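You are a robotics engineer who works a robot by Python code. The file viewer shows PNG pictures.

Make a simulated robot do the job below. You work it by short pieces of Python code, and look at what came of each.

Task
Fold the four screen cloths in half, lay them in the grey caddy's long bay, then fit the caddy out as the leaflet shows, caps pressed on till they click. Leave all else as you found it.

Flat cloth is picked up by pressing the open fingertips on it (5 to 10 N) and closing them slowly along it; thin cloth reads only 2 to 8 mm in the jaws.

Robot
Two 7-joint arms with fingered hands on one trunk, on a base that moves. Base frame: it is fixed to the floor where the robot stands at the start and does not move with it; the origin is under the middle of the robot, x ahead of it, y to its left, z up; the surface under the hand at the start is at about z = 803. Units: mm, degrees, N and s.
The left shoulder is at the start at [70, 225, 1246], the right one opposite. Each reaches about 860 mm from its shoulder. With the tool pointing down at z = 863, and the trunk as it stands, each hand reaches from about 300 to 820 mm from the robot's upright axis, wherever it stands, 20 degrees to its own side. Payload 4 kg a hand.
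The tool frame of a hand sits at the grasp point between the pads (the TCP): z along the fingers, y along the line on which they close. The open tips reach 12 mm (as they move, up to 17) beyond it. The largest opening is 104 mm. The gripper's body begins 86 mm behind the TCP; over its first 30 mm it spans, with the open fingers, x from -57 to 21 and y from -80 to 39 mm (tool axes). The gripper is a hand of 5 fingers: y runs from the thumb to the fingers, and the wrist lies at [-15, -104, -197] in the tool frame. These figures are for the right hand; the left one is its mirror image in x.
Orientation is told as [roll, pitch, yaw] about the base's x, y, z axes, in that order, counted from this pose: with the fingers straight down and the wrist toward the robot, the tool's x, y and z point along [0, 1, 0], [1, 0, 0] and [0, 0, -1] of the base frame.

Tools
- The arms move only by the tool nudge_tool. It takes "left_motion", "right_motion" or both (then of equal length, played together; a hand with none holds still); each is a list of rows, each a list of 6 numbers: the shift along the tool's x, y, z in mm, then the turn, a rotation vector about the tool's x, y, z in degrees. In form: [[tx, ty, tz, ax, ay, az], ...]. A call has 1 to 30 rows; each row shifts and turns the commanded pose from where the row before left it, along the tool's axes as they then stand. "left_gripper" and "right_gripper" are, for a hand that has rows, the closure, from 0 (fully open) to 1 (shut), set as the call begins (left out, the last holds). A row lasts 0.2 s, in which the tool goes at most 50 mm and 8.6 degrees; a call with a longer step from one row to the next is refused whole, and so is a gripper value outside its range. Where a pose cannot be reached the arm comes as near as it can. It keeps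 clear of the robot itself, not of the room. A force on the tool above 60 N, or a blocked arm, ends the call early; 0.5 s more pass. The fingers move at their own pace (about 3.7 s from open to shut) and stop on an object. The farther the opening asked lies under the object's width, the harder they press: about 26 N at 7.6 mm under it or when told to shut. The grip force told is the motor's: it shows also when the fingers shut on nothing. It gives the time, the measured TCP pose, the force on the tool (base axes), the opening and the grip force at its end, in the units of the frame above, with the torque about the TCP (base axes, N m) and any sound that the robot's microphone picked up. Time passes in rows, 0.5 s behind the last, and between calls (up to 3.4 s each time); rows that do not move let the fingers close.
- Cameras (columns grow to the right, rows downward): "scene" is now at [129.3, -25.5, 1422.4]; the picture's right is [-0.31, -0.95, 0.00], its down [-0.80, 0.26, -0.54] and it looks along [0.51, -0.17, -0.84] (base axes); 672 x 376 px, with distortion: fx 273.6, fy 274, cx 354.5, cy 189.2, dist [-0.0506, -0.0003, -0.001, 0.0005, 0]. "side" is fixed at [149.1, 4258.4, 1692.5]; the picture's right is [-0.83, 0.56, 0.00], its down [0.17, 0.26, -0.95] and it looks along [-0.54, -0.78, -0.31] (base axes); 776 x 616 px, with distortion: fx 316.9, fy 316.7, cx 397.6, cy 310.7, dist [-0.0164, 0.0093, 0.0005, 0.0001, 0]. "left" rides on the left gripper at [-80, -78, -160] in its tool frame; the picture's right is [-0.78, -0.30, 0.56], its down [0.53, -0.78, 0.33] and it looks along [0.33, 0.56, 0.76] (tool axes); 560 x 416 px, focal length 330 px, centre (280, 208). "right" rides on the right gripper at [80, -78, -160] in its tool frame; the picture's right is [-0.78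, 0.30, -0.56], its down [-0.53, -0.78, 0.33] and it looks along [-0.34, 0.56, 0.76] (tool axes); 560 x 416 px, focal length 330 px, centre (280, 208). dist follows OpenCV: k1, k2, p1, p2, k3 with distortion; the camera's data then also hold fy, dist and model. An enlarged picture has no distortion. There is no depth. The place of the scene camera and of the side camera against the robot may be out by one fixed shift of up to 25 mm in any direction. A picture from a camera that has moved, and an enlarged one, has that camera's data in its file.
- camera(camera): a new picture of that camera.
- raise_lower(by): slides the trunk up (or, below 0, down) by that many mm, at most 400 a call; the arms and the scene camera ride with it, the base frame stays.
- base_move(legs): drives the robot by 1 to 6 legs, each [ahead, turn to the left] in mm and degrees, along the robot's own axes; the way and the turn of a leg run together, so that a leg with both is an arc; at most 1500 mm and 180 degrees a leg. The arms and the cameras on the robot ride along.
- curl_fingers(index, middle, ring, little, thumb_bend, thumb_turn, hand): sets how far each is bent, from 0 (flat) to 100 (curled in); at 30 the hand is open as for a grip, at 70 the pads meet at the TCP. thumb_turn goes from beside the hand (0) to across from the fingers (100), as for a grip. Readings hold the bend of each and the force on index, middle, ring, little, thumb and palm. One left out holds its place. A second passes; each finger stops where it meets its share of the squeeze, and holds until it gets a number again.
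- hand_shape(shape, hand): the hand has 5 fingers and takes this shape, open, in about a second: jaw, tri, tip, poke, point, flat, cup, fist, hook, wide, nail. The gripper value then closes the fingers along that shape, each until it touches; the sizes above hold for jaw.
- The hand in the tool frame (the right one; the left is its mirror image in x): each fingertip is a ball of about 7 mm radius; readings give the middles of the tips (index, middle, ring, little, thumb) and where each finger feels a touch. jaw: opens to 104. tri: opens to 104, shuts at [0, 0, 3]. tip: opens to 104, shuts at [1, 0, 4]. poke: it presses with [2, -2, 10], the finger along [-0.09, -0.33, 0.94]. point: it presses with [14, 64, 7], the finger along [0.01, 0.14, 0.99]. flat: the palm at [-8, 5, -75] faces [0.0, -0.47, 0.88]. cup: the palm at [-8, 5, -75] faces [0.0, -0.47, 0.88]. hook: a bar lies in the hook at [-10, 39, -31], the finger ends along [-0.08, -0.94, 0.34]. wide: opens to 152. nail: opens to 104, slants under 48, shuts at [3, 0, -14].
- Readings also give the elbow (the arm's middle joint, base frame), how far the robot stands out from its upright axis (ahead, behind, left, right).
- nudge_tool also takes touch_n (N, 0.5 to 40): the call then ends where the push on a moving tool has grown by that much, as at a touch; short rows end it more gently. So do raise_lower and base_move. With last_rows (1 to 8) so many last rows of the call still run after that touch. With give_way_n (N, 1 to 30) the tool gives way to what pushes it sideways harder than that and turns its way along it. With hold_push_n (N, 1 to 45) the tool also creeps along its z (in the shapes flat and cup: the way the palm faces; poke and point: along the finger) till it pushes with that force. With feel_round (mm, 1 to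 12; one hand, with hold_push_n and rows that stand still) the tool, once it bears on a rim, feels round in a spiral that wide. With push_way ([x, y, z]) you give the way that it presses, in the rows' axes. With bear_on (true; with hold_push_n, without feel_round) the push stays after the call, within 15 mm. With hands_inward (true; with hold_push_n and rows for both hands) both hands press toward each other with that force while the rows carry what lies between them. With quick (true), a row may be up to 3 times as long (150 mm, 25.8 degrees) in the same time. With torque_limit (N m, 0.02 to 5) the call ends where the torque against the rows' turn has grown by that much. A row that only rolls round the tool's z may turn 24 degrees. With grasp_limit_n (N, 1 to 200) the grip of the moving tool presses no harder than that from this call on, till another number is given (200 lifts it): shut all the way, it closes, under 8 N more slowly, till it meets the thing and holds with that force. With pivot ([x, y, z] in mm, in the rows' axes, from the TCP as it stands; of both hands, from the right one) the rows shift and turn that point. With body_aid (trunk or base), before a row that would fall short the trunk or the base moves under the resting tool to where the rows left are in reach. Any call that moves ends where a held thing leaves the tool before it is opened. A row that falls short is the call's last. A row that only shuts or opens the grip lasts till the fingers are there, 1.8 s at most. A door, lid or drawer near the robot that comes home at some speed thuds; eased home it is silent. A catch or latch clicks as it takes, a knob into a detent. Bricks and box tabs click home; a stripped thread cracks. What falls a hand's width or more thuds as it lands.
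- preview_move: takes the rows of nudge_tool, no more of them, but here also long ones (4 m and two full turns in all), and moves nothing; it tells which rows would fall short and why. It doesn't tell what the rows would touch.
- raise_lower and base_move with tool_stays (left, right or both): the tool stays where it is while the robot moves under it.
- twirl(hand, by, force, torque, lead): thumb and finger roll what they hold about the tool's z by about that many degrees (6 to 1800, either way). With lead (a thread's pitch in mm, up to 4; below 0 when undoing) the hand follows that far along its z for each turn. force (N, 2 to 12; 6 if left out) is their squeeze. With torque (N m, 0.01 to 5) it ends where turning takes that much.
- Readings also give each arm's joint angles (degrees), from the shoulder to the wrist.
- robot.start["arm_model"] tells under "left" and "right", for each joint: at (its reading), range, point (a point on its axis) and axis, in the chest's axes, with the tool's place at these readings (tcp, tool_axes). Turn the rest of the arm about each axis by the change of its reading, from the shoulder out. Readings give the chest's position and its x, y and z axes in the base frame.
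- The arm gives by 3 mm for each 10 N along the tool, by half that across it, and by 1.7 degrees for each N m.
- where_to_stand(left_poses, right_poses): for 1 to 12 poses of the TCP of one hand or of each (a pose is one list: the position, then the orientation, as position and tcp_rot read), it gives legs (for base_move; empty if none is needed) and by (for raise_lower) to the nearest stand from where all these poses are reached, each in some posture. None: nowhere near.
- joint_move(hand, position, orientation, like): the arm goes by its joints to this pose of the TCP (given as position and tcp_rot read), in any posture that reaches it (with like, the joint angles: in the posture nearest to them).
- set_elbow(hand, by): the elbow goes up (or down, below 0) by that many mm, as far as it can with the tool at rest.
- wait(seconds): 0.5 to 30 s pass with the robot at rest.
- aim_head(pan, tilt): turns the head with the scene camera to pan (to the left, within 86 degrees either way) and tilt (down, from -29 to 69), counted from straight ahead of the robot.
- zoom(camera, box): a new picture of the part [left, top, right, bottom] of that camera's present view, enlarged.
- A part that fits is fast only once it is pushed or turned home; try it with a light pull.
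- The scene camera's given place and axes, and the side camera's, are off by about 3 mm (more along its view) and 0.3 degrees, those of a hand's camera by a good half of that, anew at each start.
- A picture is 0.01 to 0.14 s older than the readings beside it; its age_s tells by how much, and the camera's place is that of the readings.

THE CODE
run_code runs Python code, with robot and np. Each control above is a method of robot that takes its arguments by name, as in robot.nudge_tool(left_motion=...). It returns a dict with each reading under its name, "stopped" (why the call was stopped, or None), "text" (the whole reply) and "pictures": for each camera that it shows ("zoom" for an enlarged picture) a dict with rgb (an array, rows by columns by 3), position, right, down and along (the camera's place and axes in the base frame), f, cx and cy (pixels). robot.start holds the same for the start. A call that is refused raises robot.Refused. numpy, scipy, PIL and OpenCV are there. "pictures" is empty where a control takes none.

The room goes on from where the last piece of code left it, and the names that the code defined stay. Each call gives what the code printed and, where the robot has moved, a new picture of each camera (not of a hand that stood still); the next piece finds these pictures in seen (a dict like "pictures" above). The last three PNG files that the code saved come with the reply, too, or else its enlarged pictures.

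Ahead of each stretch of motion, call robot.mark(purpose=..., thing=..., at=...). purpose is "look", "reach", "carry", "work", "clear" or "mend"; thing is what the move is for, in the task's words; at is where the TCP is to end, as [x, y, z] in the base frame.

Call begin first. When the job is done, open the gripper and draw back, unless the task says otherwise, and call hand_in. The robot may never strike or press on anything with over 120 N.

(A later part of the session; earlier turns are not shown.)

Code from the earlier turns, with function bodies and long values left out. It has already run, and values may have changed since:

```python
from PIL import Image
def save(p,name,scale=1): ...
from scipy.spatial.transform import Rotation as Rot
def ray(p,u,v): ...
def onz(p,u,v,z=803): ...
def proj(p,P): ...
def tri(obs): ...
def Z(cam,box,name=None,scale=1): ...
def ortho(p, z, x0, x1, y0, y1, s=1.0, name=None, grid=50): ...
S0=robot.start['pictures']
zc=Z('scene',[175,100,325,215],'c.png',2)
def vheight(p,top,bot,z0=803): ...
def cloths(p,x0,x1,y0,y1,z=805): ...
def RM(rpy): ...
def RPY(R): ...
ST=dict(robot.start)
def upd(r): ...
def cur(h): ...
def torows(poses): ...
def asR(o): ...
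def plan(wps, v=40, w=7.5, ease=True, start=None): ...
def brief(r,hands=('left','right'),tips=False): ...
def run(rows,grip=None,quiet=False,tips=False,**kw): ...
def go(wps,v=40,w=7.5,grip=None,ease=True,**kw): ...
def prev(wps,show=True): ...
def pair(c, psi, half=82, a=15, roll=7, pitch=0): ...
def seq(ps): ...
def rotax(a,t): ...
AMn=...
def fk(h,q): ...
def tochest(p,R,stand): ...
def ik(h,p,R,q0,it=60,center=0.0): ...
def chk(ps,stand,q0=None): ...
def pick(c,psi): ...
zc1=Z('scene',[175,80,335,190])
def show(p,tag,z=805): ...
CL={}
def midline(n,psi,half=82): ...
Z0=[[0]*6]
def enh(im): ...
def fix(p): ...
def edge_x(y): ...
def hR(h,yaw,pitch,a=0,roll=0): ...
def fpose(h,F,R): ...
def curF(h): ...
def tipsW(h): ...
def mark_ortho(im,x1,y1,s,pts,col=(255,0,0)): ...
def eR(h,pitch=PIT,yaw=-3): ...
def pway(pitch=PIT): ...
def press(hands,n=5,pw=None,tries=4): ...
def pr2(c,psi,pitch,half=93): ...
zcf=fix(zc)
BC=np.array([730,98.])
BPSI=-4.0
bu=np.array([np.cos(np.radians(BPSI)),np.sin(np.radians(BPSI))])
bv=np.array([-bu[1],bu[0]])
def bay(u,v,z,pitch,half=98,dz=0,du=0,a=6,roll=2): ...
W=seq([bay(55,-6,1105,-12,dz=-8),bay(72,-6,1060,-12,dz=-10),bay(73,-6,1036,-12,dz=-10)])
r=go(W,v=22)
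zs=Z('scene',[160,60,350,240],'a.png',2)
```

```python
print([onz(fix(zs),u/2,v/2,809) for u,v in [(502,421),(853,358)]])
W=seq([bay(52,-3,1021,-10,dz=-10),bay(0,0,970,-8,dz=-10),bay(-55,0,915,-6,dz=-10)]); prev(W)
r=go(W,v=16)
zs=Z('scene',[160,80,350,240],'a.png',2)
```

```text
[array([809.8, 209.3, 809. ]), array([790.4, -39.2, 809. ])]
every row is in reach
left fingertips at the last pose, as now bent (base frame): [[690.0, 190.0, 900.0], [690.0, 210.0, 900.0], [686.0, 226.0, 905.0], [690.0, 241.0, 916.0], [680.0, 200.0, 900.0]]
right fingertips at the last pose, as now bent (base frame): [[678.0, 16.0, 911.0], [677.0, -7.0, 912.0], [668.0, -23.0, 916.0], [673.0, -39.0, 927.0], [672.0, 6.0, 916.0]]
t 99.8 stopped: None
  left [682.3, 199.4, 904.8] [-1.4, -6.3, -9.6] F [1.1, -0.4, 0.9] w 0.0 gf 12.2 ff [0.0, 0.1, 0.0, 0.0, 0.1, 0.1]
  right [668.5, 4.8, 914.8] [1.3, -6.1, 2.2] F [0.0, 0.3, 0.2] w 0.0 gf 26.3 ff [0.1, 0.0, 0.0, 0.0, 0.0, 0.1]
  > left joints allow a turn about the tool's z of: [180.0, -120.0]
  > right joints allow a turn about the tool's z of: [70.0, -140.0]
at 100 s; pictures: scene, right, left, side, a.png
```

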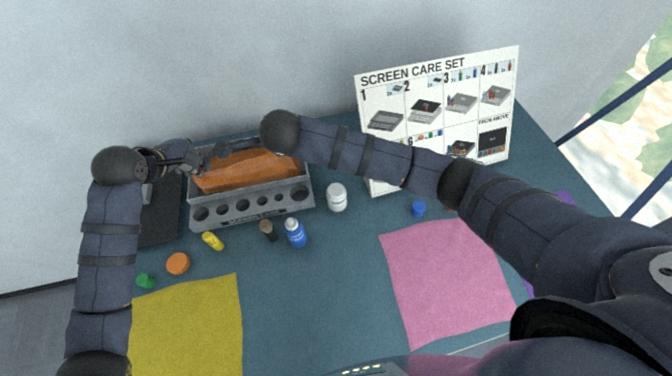

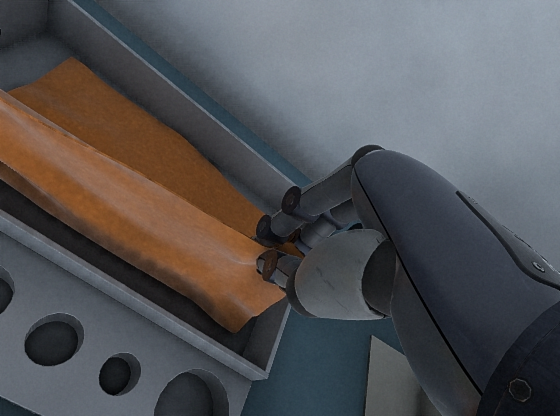

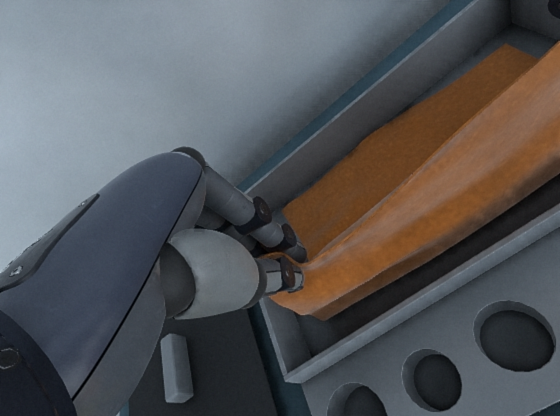

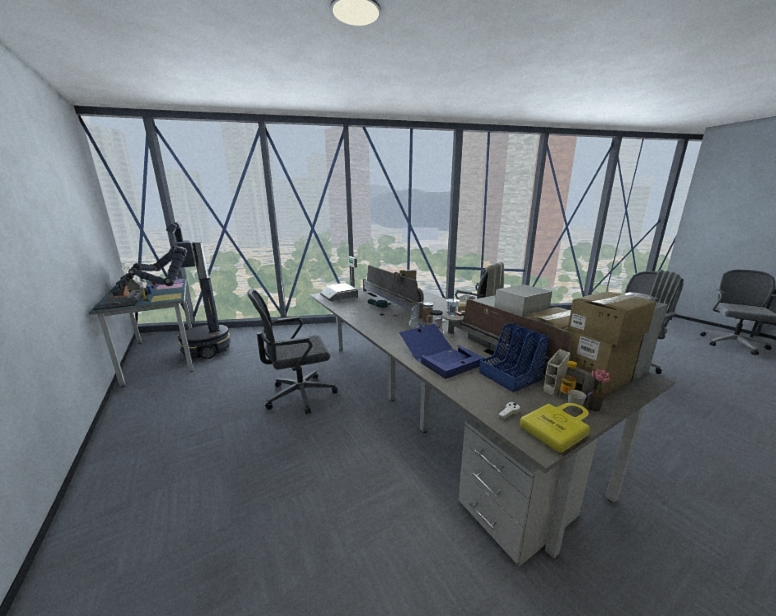

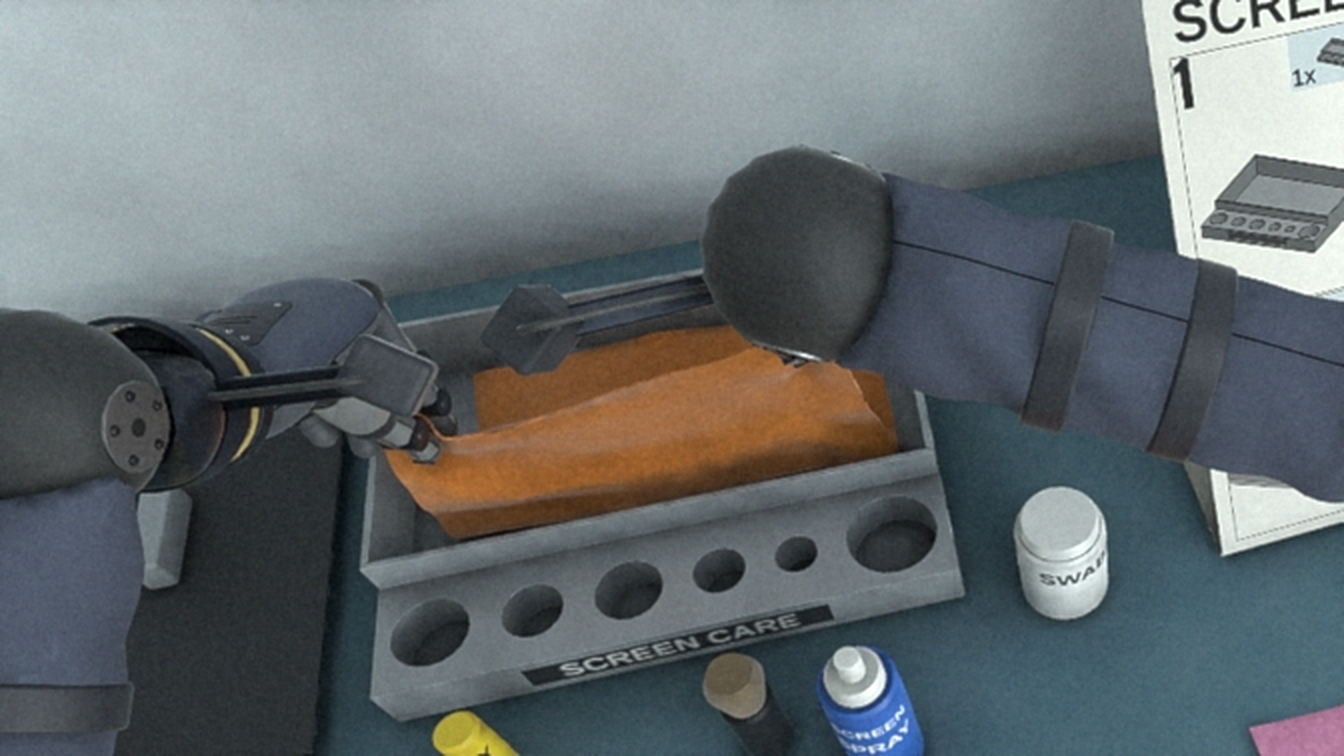

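```python
def uv(P): d=np.array(P[:2])-BC; return np.array([d@bu,d@bv])
print(uv(onz(seen['right'],73,57,809)),uv(onz(seen['left'],505,43,809)),uv(onz(seen['right'],180,134,809)))
W=seq([bay(-32,-1,889,-3,dz=-8),bay(0,-2,868,2,dz=-4,du=-4),bay(28,-2,858,6,dz=0,du=-8)]); prev(W)
r=go(W,v=12)
zs=Z('scene',[160,80,350,240],'a.png',2)
```

```text
[ 73.  117.7] [  67.5 -129.8] [80.4  6.3]
every row is in reach
left fingertips at the last pose, as now bent (base frame): [[763.0, 183.0, 851.0], [764.0, 202.0, 851.0], [761.0, 218.0, 857.0], [767.0, 233.0, 867.0], [753.0, 193.0, 854.0]]
right fingertips at the last pose, as now bent (base frame): [[760.0, 7.0, 852.0], [758.0, -15.0, 854.0], [750.0, -32.0, 859.0], [757.0, -48.0, 868.0], [754.0, -2.0, 858.0]]
t 102.7 stopped: None
  left [756.3, 192.0, 857.8] [-2.6, 6.1, -10.3] F [0.4, 0.3, 1.0] w 0.0 gf 12.3 ff [0.0, 0.1, 0.0, 0.0, 0.0, 0.0]
  right [750.3, -4.1, 858.1] [2.8, 6.1, 2.1] F [0.1, -0.1, 0.1] w 0.0 gf 25.8 ff [0.1, 0.1, 0.0, 0.0, 0.0, 0.0]
  > left joints allow a turn about the tool's z of: [50.0, -80.0]
  > right joints allow a turn about the tool's z of: [40.0, -60.0]
at 103 s; pictures: scene, right, left, side, a.png
```

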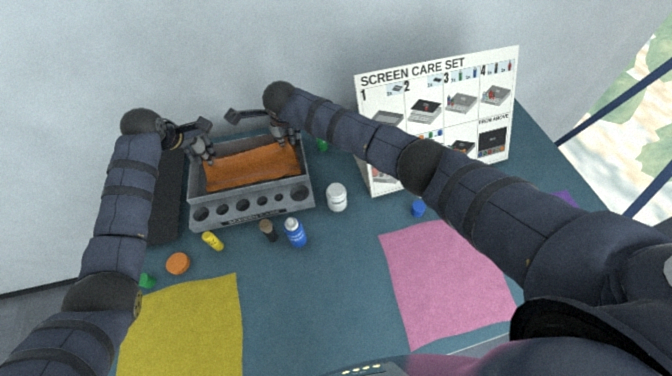

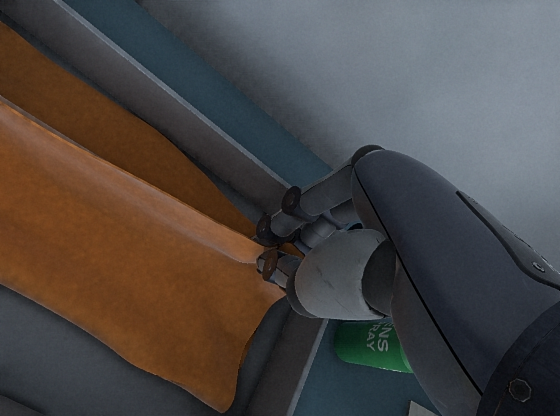

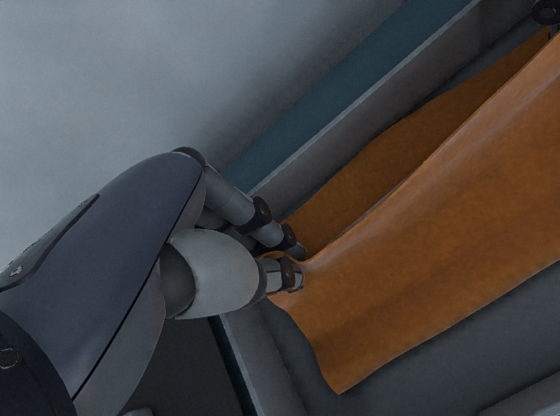

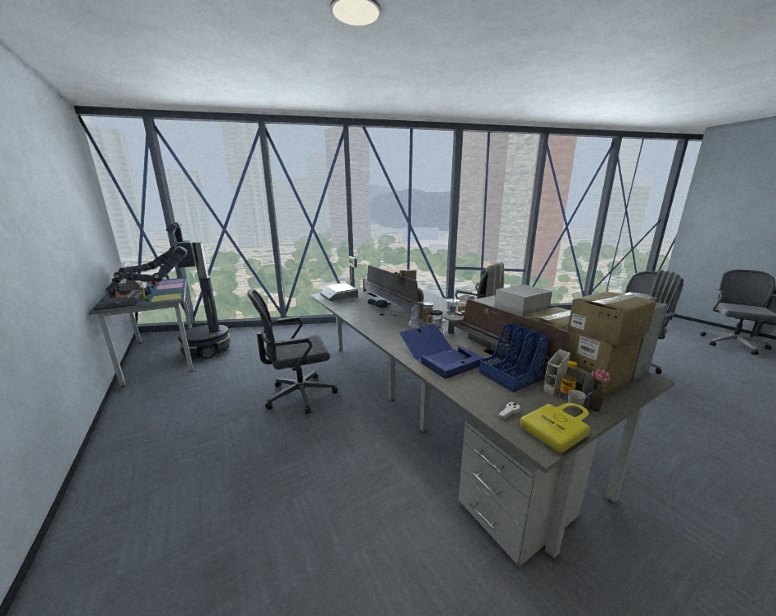

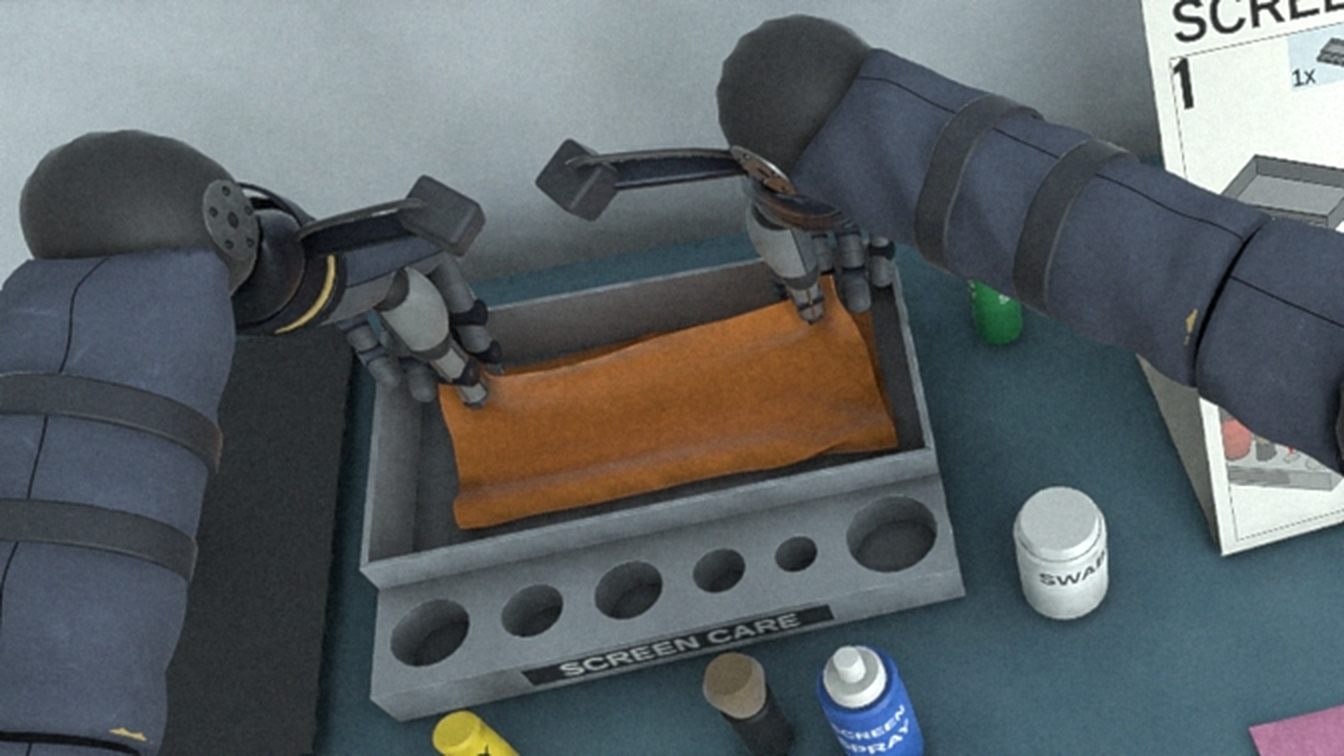

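```python
print('fold',uv(onz(seen['left'],339,393,812)),uv(onz(seen['right'],222,413,812)),uv(onz(seen['left'],470,308,812)))
robot.mark(purpose='clear',thing='orange screen cloth',at=[765,91,905])
rows=plan(seq([bay(36,-3,855,8,du=-8)]),v=4,ease=False); r=run(rows,quiet=True)
rows=plan(seq([bay(44,-3,857,8,du=-8)]),v=2,ease=False)
r2=plan(seq([bay(50,-3,880,6,du=-6),bay(40,-3,925,-4)]),v=14,start=bay(44,-3,857,8,du=-8))
for h in rows: rows[h]+=r2[h]
r=run(rows,grip=0.72,grasp_limit_n=12,tips=True)
zs=Z('scene',[160,80,350,240],'a.png',2)
```

```text
fold [-47.2 120.5] [ -49.1 -132.9] [-43.7  28.4]
t 107.8 stopped: None
  left [776.8, 190.6, 924.1] [-1.8, -3.8, -10.2] F [1.2, 0.7, 1.4] w 30.2 gf 0.0 ff [0.0, 0.0, 0.0, 0.0, 0.0, 0.1]
    tips [[-6.6, 21.7, 4.3], [11.3, 22.0, 3.2], [27.6, 22.5, 2.0], [43.2, 23.7, -12.0], [0.6, -23.1, 2.3]] q [42.6, 14.8, -19.3, 73.7, 23.7, -69.9, 5.2] elb [376.0, 300.0, 1021.0]
  right [763.2, -6.0, 924.4] [1.7, -3.6, 2.1] F [1.5, -1.0, -1.3] w 29.2 gf 0.1 ff [0.0, 0.0, 0.1, 0.0, 0.1, 0.1]
    tips [[6.7, 21.4, 4.3], [-10.6, 21.5, 4.6], [-27.8, 22.1, -0.4], [-41.8, 24.9, -11.4], [-0.1, -22.7, 3.9]] q [58.6, 6.8, -59.4, 66.7, 21.9, -69.2, 49.7] elb [429.0, -250.0, 1082.0]
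  > left joints allow a turn about the tool's z of: [70.0, -100.0]
  > right joints allow a turn about the tool's z of: [60.0, -80.0]
at 108 s; pictures: scene, right, left, side, a.png
```

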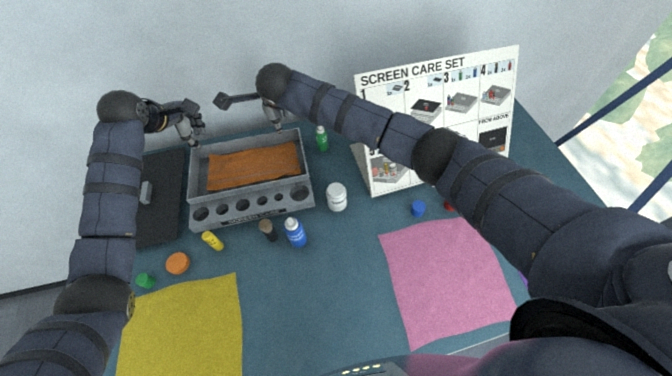

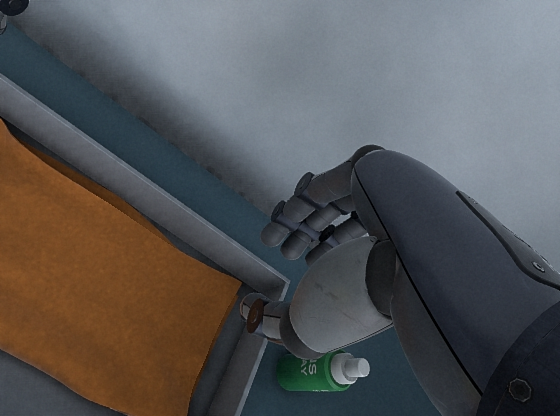

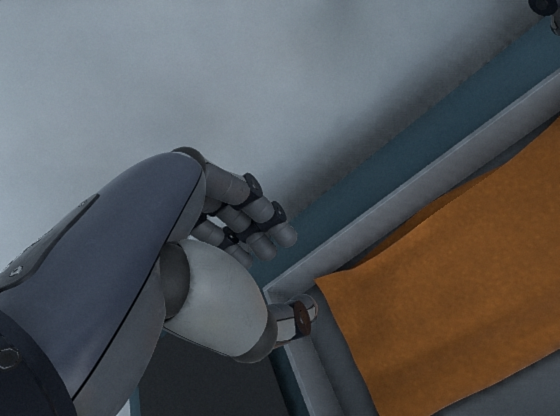

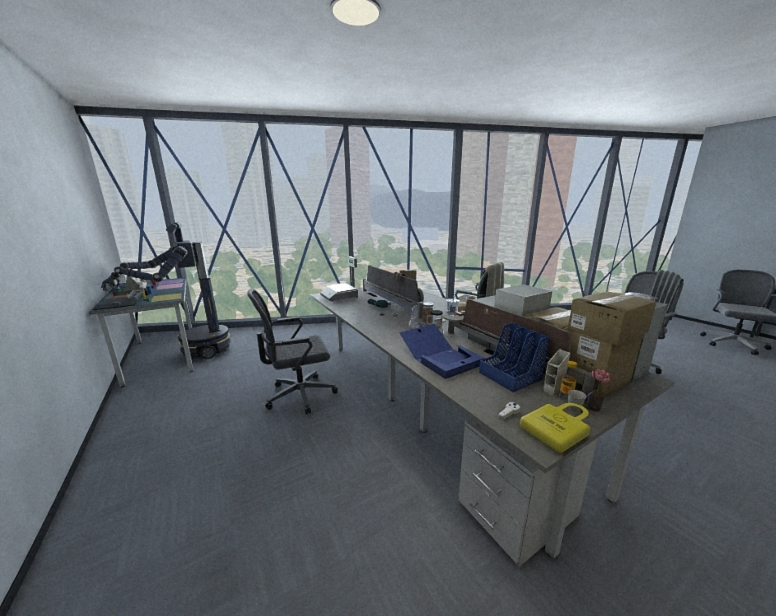

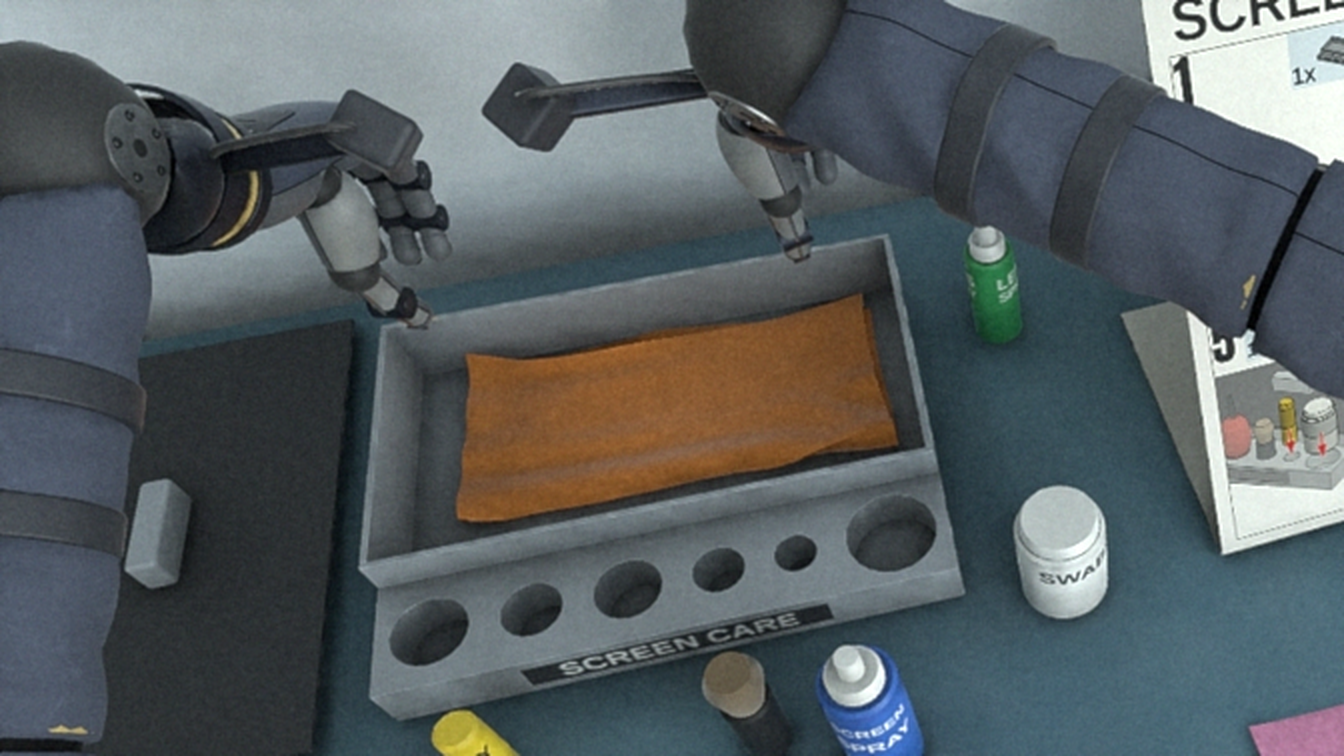

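```python
sd=S0['side']
for n,(u,v) in dict(chair=(303,396),chairwheel=(268,405),chairwheel2=(285,378),legFL=(191,372),legBL=(123,386),legBR=(139,344),win1=(150,331),win2=(250,322),win3=(300,320)).items(): print(n,onz(sd,u,v,0))
def grips(n,inset=27,margin=35):
    P=CL[n]['P']; nl,nr=CL[n]['cor'][3],CL[n]['cor'][2]; out={}
    for h,y in(('left',nl[1]-inset+1),('right',nr[1]+inset-1)):
        m=(np.abs(P[:,1]-y)<8)&(P[:,0]<CL[n]['cen'][0]-80); x=P[m,0].mean()
        out[h]=np.array([x+margin,y])
    return out
def margins(ps,stand):
    o=[]
    for h in ('left','right'):
        q=np.array([0,20,-25,110,-20,-40,35.]) if h=='left' else np.array([25,33,-75,110,-40,-72,85.]); w=[]
        for P in ps:
            p,R=tochest(P[h][0],asR(P[h][1]),stand); q,e,pts=ik(h,p,R,q,center=0.1)
            mg=np.minimum(q-AMn[h]['rg'][:,0],AMn[h]['rg'][:,1]-q); w.append('%d(j%d)%s'%(mg.min(),mg.argmin()+1,'!' if e>2 else ''))
        o.append(h[0]+' '+' '.join(w)+' elb'+str(np.round(pts[3]))+' wr'+str(np.round(pts[5])))
    return ' | '.join(o)
for n,stands in dict(yellow=[(-249,0,0),(-240,-55,20),(-249,0,15),(-249,0,30),(-260,150,10),(-260,280,0)],pink=[(-249,0,0),(-240,55,-20),(-249,0,-15),(-249,0,-28),(-280,-130,-10)],purple=[(-249,0,-45),(-270,-250,-25),(-290,-400,-15),(-290,-520,0)]).items():
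    g=grips(n); print(n,g,{h:g[h][0]-edge_x(g[h][1]) for h in g}); y=(g['left'][1]+g['right'][1])/2; x=edge_x(y)
    for st in stands: print('  ',st,margins([pr2([x+190,y,1060],-3,-14,98),pr2([x+100,y,965],-3,-22,98),pr2([x+50,y,808],-3,-36,98),pr2([x-8,y,808],-3,-36,98)],(*st,1246)))
```

```text
chair [-578.8 1611.     0. ]
chairwheel [-269.1 1575.     0. ]
chairwheel2 [-533.2 1176.4    0. ]
legFL [278.  470.7   0. ]
legBL [857.7 419.4   0. ]
legBR [ 807.1 -792.8    0. ]
win1 [  711.4 -1286.3     0. ]
win2 [-568.8 -870.7    0. ]
win3 [-1245.3  -519.8     0. ]
yellow {'left': array([251.4, 406. ]), 'right': array([243.4, 211. ])} {'left': np.float64(61.17566666666667), 'right': np.float64(62.63316666666668)}
   (-249, 0, 0) l 51(j4) 34(j4) 45(j1) 31(j1) elb[ -38.  469. -195.] wr[ 237.  453. -339.] | r 5(j2) 9(j2) 6(j2) 7(j2) elb[ 160. -117. -299.] wr[ 223.  185. -339.]
   (-240, -55, 20) l 54(j2) 54(j4) 53(j2) 51(j2) elb[  81.  382. -291.] wr[ 387.  399. -339.] | r 19(j6) 15(j6) 13(j2) 10(j2) elb[ 168. -134. -302.] wr[ 283.  152. -339.]
   (-249, 0, 15) l 52(j6) 44(j4) 57(j4) 49(j4) elb[  84.  481. -208.] wr[ 346.  376. -339.] | r 20(j6) 16(j6) 18(j2) 16(j2) elb[ 147. -166. -316.] wr[ 263.  121. -339.]
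   (-249, 0, 30) l 34(j2) 51(j2) 60(j2) 58(j4) elb[ 212.  445. -201.] wr[ 431.  274. -339.] | r 10(j6) 11(j6) 27(j2) 21(j2) elb[ 102. -202. -328.] wr[ 285.   49. -339.]
   (-260, 150, 10) l 43(j6) 31(j4) 43(j4) 35(j4) elb[  20.  386. -285.] wr[ 296.  255. -339.] | r 22(j6) 20(j6) 39(j2) 36(j2) elb[  98. -284. -324.] wr[ 236.   -6. -339.]
   (-260, 280, 0) l 32(j6) 22(j4) 37(j4) 30(j4) elb[   9.  366. -293.] wr[ 248.  173. -339.] | r 32(j6) 24(j4) 39(j4) 33(j4) elb[ 104. -374. -293.] wr[ 234.  -95. -339.]
pink {'left': array([ 225.3, -169. ]), 'right': array([ 206.9, -365. ])} {'left': np.float64(62.996500000000026), 'right': np.float64(54.10249999999999)}
   (-249, 0, 0) l 12(j2) 17(j2) 18(j2) 18(j2) elb[ 138.  179. -320.] wr[ 209. -123. -339.] | r 36(j4) 20(j4) 37(j7) 33(j4) elb[  70. -541.  -97.] wr[ 195. -391. -339.]
   (-240, 55, -20) l 17(j6) 19(j2) 21(j2) 18(j2) elb[ 118.  183. -324.] wr[ 248.  -99. -339.] | r 57(j4) 38(j4) 51(j4) 44(j4) elb[  54. -459. -233.] wr[ 327. -355. -339.]
   (-249, 0, -15) l 18(j6) 23(j2) 26(j2) 24(j2) elb[ 100.  216. -329.] wr[ 233.  -65. -339.] | r 49(j4) 30(j4) 44(j4) 37(j4) elb[  20. -446. -240.] wr[ 289. -327. -339.]
   (-249, 0, -28) l 13(j6) 24(j2) 29(j2) 27(j2) elb[  54.  237. -330.] wr[ 242.  -10. -339.] | r 49(j2) 41(j4) 53(j4) 44(j4) elb[ 110. -427. -259.] wr[ 355. -253. -339.]
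   (-280, -130, -10) l 22(j6) 26(j4) 39(j2) 37(j4) elb[  62.  306. -320.] wr[ 235.   49. -339.] | r 45(j4) 25(j4) 39(j4) 32(j4) elb[  79. -446. -245.] wr[ 267. -217. -339.]
purple {'left': array([ 212.9, -458. ]), 'right': array([ 189.2, -652. ])} {'left': np.float64(64.613), 'right': np.float64(50.28866666666667)}
   (-249, 0, -45) l 15(j2) 15(j2) 5(j2) 1(j2) elb[ 263.   87. -230.] wr[ 428. -153. -339.] | r 1(j4)! 12(j4)! 12(j4)! 12(j4)! elb[ 332. -292. -190.] wr[ 601. -346. -335.]
   (-270, -250, -25) l 16(j6) 22(j2) 25(j2) 23(j2) elb[ 100.  209. -329.] wr[ 263.  -55. -339.] | r 56(j2) 43(j4) 55(j4) 47(j4) elb[ 103. -444. -245.] wr[ 364. -303. -339.]
   (-290, -400, -15) l 19(j6) 23(j4) 38(j2) 37(j4) elb[  46.  300. -321.] wr[ 230.   51. -339.] | r 49(j4) 29(j4) 42(j4) 34(j4) elb[  83. -432. -257.] wr[ 286. -212. -339.]
   (-290, -520, 0) l 28(j6) 23(j4) 39(j4) 32(j4) elb[  46.  353. -304.] wr[ 236.  109. -339.] | r 35(j4) 18(j4) 34(j4) 28(j4) elb[  84. -426. -262.] wr[ 222. -159. -339.]
at 108 s; pictures: none, as the robot has not moved
```

```python
def stand():
    c=ST['chest position']; ax=ST['chest axes'][0]; return np.array([c[0],c[1],np.degrees(np.arctan2(ax[1],ax[0]))])
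def simlegs(legs,s=None,n=10):
    x,y,t=stand() if s is None else s; out=[]
    for d,a in legs:
        for i in range(n):
            tm=np.radians(t+a/n/2); x+=d/n*np.cos(tm); y+=d/n*np.sin(tm); t+=a/n; out.append((x,y,t))
    return np.array(out)
def carrypose(P,s_from,s_to):
    # the pose that, riding with the base from s_from to s_to, ends as P
    out={}
    for h,(p,R) in P.items():
        q,Q=tochest(p,R,(*s_to,0)); Rz=Rot.from_euler('z',s_from[2],degrees=True).as_matrix()
        out[h]=(Rz@q+[s_from[0],s_from[1],0],Rz@Q)
    return out
def ride(legs,P):
    s0=stand()
    for s in simlegs(legs,n=3): print(np.round(s),{h[0]:np.round(v[0]) for h,v in carrypose(P,s,s0).items()})
legs=[[-250,-36],[-100,46]]; s1=simlegs(legs)[-1]
P=carrypose(pr2([250,308,965],-3,-24,98),stand(),s1); ride(legs,P)
robot.mark(purpose='reach',thing='yellow screen cloth',at=[238,308,808])
W=seq([P]); prev(W)
r=go(W,v=40,quiet=True)
r=upd(robot.base_move(legs=legs)); brief(r,tips=True); print(stand())
def setfingers():
    for h in ('left','right'):
        r=upd(robot.curl_fingers(hand=h,index=69,middle=69,ring=69,little=69,thumb_bend=8))
    brief(r,tips=True)
setfingers()
```

```text
[ -9.   8. -12.] {'l': array([578., 102., 965.]), 'r': array([496., -76., 965.])}
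[-88.  34. -24.] {'l': array([506.,   4., 965.]), 'r': array([ 388., -152.,  965.])}
[-160.   77.  -36.] {'l': array([415., -77., 965.]), 'r': array([ 267., -205.,  965.])}
[-189.   93.  -21.] {'l': array([406.,  97., 965.]), 'r': array([297., -66., 965.])}
[-222.  100.   -6.] {'l': array([351., 262., 965.]), 'r': array([289.,  76., 965.])}
[-255.   99.   10.] {'l': array([254., 406., 965.]), 'r': array([244., 210., 965.])}
every row is in reach
left fingertips at the last pose, as now bent (base frame): [[647.0, 200.0, 971.0], [653.0, 216.0, 971.0], [658.0, 232.0, 974.0], [659.0, 248.0, 986.0], [610.0, 220.0, 953.0]]
right fingertips at the last pose, as now bent (base frame): [[606.0, 26.0, 969.0], [605.0, 9.0, 970.0], [601.0, -8.0, 973.0], [597.0, -22.0, 985.0], [565.0, 24.0, 952.0]]
t 114.2 stopped: None
  left [253.3, 408.7, 965.4] [-0.2, -24.1, -9.2] F [1.4, -1.8, -1.9] w 30.2 gf 0.1 ff [0.1, 0.0, 0.0, 0.0, 0.1, 0.1]
    tips [[-6.6, 21.7, 4.3], [11.3, 22.0, 3.2], [27.6, 22.5, 2.0], [43.2, 23.7, -12.0], [0.6, -23.1, 2.3]] q [8.5, 29.6, -7.0, 119.3, 32.1, -58.8, 3.5] elb [-191.0, 501.0, 963.0]
  right [244.1, 212.6, 964.6] [0.5, -24.0, 4.0] F [1.7, -0.8, -0.4] w 29.2 gf 0.0 ff [0.0, 0.0, 0.1, 0.0, 0.0, 0.0]
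    tips [[6.7, 21.4, 4.3], [-10.6, 21.5, 4.6], [-27.8, 22.1, -0.4], [-41.8, 24.9, -11.4], [-0.1, -22.7, 3.9]] q [44.5, 11.0, -73.8, 111.8, -14.3, -101.1, 75.3] elb [92.0, -114.0, 1016.0]
[-254.    98.6   10. ]
t 116.7 stopped: None
  left [253.7, 408.3, 965.3] [-0.2, -24.0, -9.3] F [1.5, -1.9, -2.0] w 66.2 gf 0.1 ff [0.0, 0.0, 0.1, 0.0, 0.0, 0.0]
    tips [[-5.1, 8.2, 3.5], [11.2, 7.5, 4.1], [26.3, 9.0, 0.6], [43.9, 10.8, -12.5], [8.2, -71.7, -4.1]] q [8.5, 29.6, -7.0, 119.3, 32.1, -58.8, 3.5] elb [-190.0, 501.0, 963.0]
  right [244.3, 212.2, 964.4] [0.5, -24.0, 3.9] F [1.6, -0.8, -0.5] w 66.2 gf 0.1 ff [0.1, 0.1, 0.0, 0.1, 0.0, 0.0]
    tips [[6.5, 9.0, 4.3], [-11.0, 9.5, 3.9], [-28.5, 8.8, -0.1], [-43.6, 10.4, -12.2], [-6.9, -70.5, -3.7]] q [44.5, 11.0, -73.8, 111.8, -14.3, -101.1, 75.3] elb [92.0, -114.0, 1016.0]
at 117 s; pictures: scene, right, left, side
```

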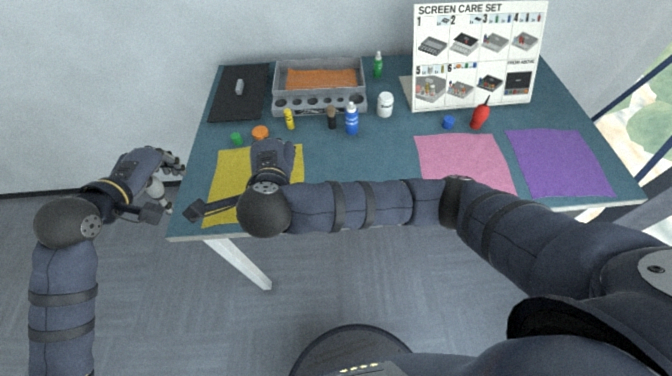

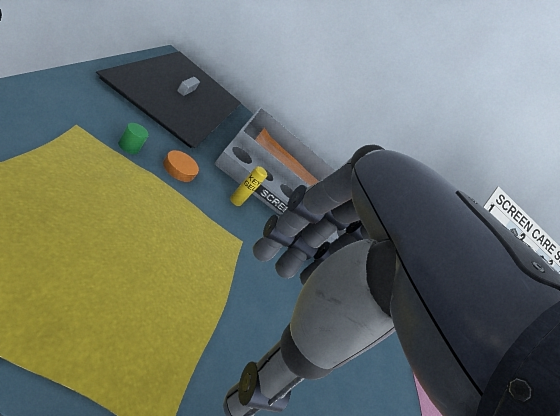

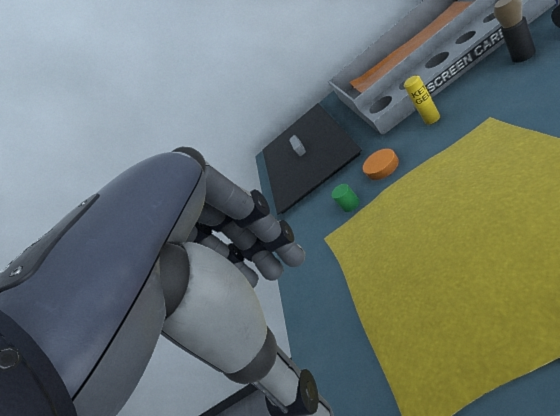

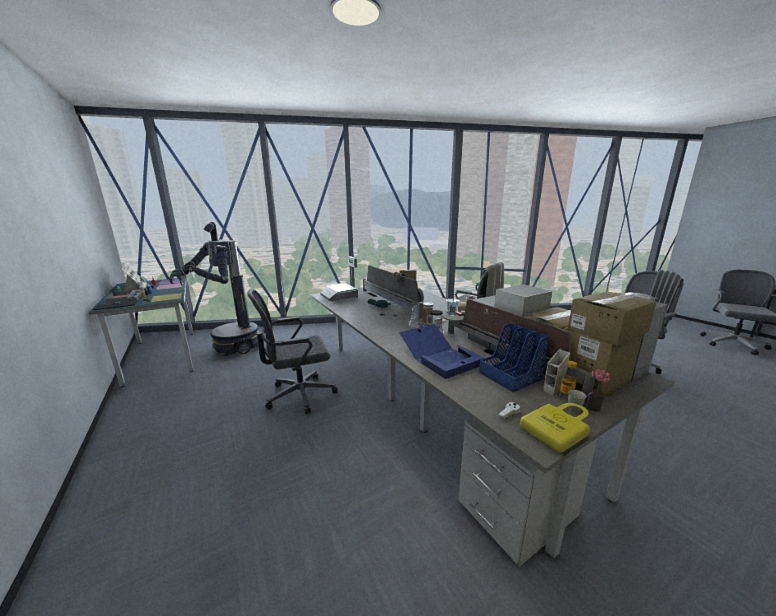

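```python
def edge_press(n,inset=29,margin=37,p0=-24):
    g=grips(n,inset,margin); print(g,{h:g[h][0]-edge_x(g[h][1]) for h in g})
    W={h:[fpose(h,[g[h][0]-2,g[h][1],845],eR(h,p0)),fpose(h,[*g[h],814],eR(h,p0))] for h in g}
    W2={h:W[h]+[fpose(h,[edge_x(g[h][1])+2,g[h][1]-2,812],eR(h))] for h in g}
    t=prev(W2,False)['text']; print(t.split('\n')[0:2] if 'every row' not in t else 'reach ok')
    if 'every row' not in t: return None
    r=go(W,v=32,quiet=True); r=press(['left','right'],6,pway(p0)); return r
def edge_draw():
    W={}
    for h in ('left','right'):
        F=curF(h); W[h]=[fpose(h,[edge_x(F[1])+2,F[1]-2,F[2]],eR(h))]
    r=go(W,v=8,hold_push_n=6,push_way=pway(-30),tips=True)
    for h in W: T=tipsW(h); print(h,'tips inside edge',[round(t[0]-edge_x(t[1]),1) for t in T[:2]],T[:2,2])
    return r
def pinchpics(name):
    a=Z('left',[180,160,420,370]); b=Z('right',[140,160,380,370]); Image.fromarray(np.hstack([a['rgb'],b['rgb']])).save(name)
r=edge_press('yellow')
if r is not None:
    pinchpics('a.png'); robot.mark(purpose='work',thing='yellow screen cloth',at=[178,306,808]); r=edge_draw(); pinchpics('b.png')
```

```text
{'left': array([253.6, 404. ]), 'right': array([245.6, 213. ])} {'left': np.float64(63.53933333333333), 'right': np.float64(64.80283333333333)}
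reach ok
t 119.7 stopped: None
  left [243.4, 402.3, 811.6] [-0.5, -24.4, -8.6] F [-0.9, 1.4, 5.3] w 67.3 gf 0.0 ff [0.1, 0.1, 0.0, 0.1, 0.1, 0.0]
  right [236.5, 215.3, 810.5] [0.9, -24.5, 2.2] F [-0.4, -2.0, 7.8] w 68.0 gf 0.0 ff [0.1, 0.1, 0.0, 0.0, 0.0, 0.0]
  > left joints allow a turn about the tool's z of: [270.0, -30.0]
  > right joints allow a turn about the tool's z of: [50.0, -110.0]
t 122.1 stopped: None
  left [184.1, 400.3, 807.9] [0.5, -35.6, -9.0] F [5.1, -0.6, 5.8] w 69.8 gf 0.0 ff [0.0, 0.1, 0.1, 0.0, 0.0, 0.1]
    tips [[-5.1, 10.0, 5.2], [10.6, 13.3, 5.4], [26.3, 9.0, 0.6], [43.9, 10.8, -12.5], [8.8, -72.9, -5.3]] q [-16.9, 29.0, -10.6, 106.6, 31.1, -10.8, -7.9] elb [-316.0, 475.0, 962.0]
  right [175.7, 213.3, 806.3] [-0.3, -35.7, 3.3] F [4.0, -0.2, 5.8] w 72.7 gf 0.1 ff [0.1, 0.1, 0.0, 0.1, 0.0, 0.1]
    tips [[5.7, 12.4, 4.9], [-10.4, 16.3, 6.7], [-28.5, 8.8, -0.1], [-43.6, 10.4, -12.2], [-7.5, -74.4, -4.9]] q [27.9, 9.1, -91.1, 93.2, -44.3, -93.2, 96.7] elb [11.0, -116.9, 954.0]
  > left joints allow a turn about the tool's z of: [280.0, -30.0]
  > right joints allow a turn about the tool's z of: [40.0, -140.0]
left tips inside edge [np.float64(4.8), np.float64(9.2)] [809.5 811.3]
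right tips inside edge [np.float64(7.1), np.float64(13.0)] [809.5 810.4]
at 122 s; pictures: scene, right, left, side, a.png, b.png
```

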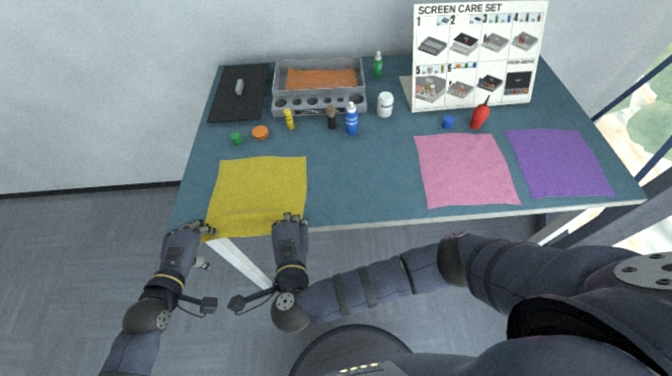

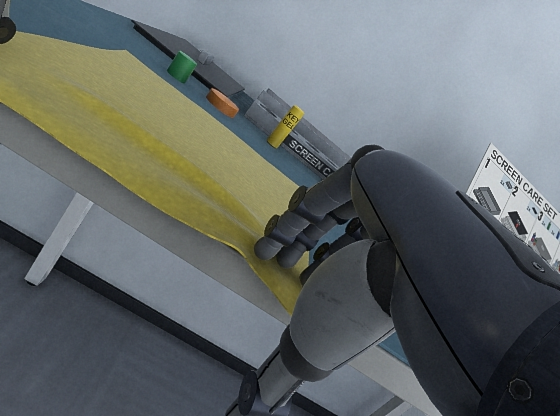

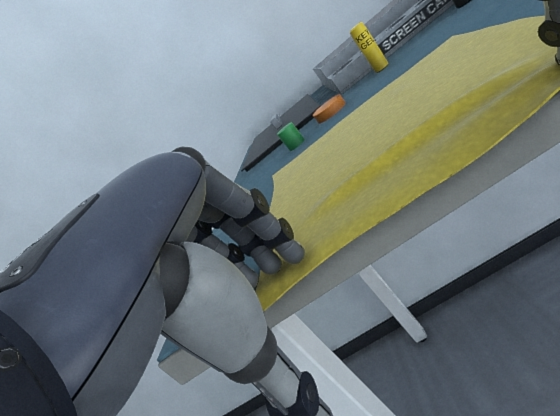

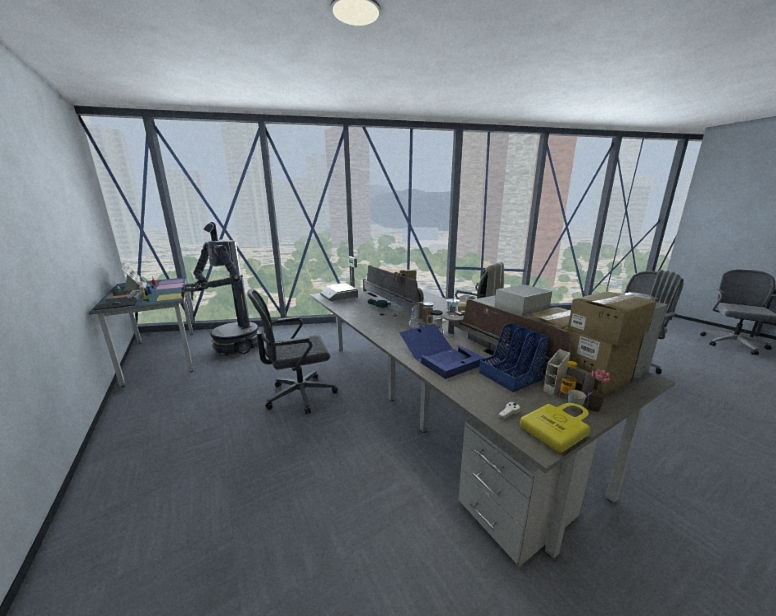

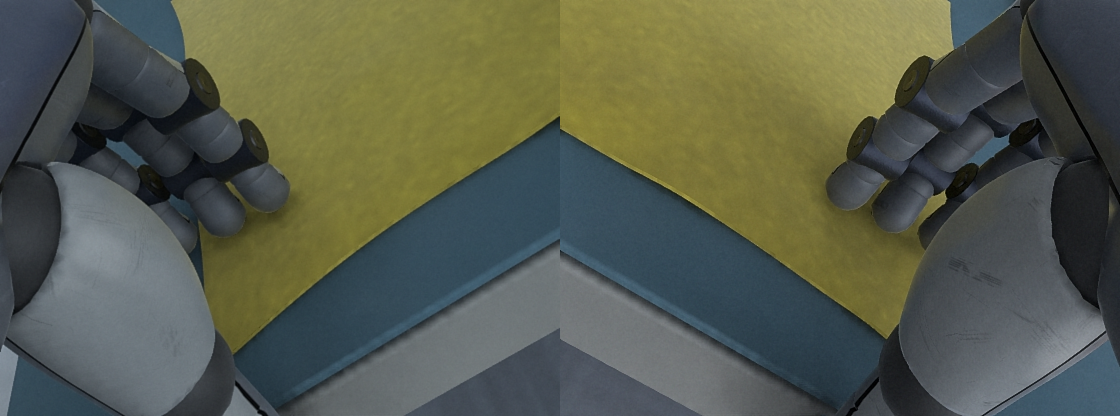

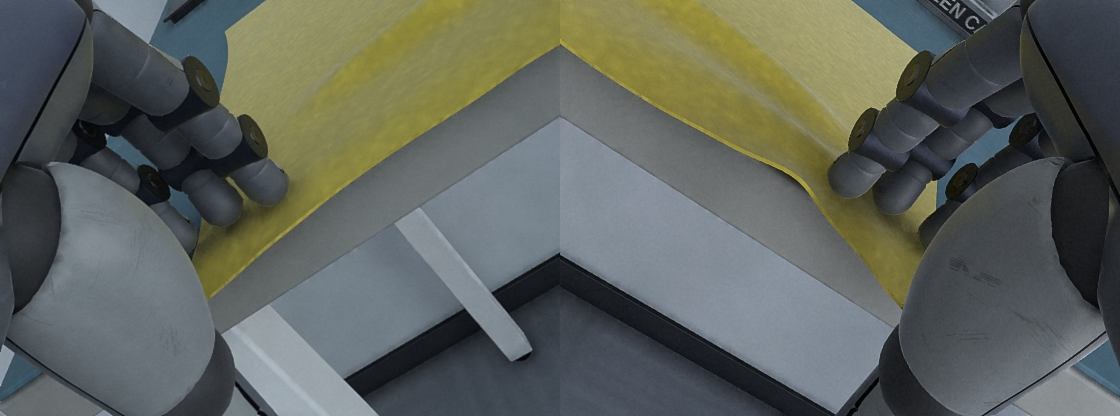

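```python
def edge_close():
    for h in ('left','right'): r=upd(robot.curl_fingers(hand=h,thumb_bend=72))
    pinchpics('a.png')
    r=run({'left':Z0*2,'right':Z0*2},grip=1.0,grasp_limit_n=14,tips=True); pinchpics('b.png'); return r
r=edge_close()
```

```text
t 126.2 stopped: None
  left [182.7, 400.0, 808.4] [0.4, -35.7, -8.9] F [4.0, -0.6, 6.5] w 0.0 gf 14.6 ff [0.0, 0.0, 0.0, 0.0, 0.0, 0.0]
    tips [[-6.6, 8.5, 5.3], [11.2, 8.6, 3.0], [27.1, 0.4, -0.5], [43.2, 5.5, -11.8], [0.2, -0.9, 1.6]] q [-17.1, 29.0, -10.5, 106.8, 31.1, -10.7, -7.8] elb [-317.0, 475.0, 962.0]
  right [174.3, 213.6, 807.8] [-0.3, -35.7, 3.4] F [2.4, -1.7, 7.6] w 0.0 gf 13.9 ff [0.1, 0.0, 0.0, 0.0, 0.0, 0.1]
    tips [[5.6, 9.8, 4.6], [-11.5, 11.5, 5.9], [-27.1, 4.1, 0.5], [-43.4, 1.8, -12.0], [-0.2, -1.5, 3.6]] q [27.9, 9.2, -91.1, 93.6, -44.3, -93.3, 96.5] elb [11.0, -116.9, 954.0]
  > left joints allow a turn about the tool's z of: [280.0, -30.0]
  > right joints allow a turn about the tool's z of: [40.0, -140.0]
at 126 s; pictures: scene, right, left, side, a.png, b.png
```

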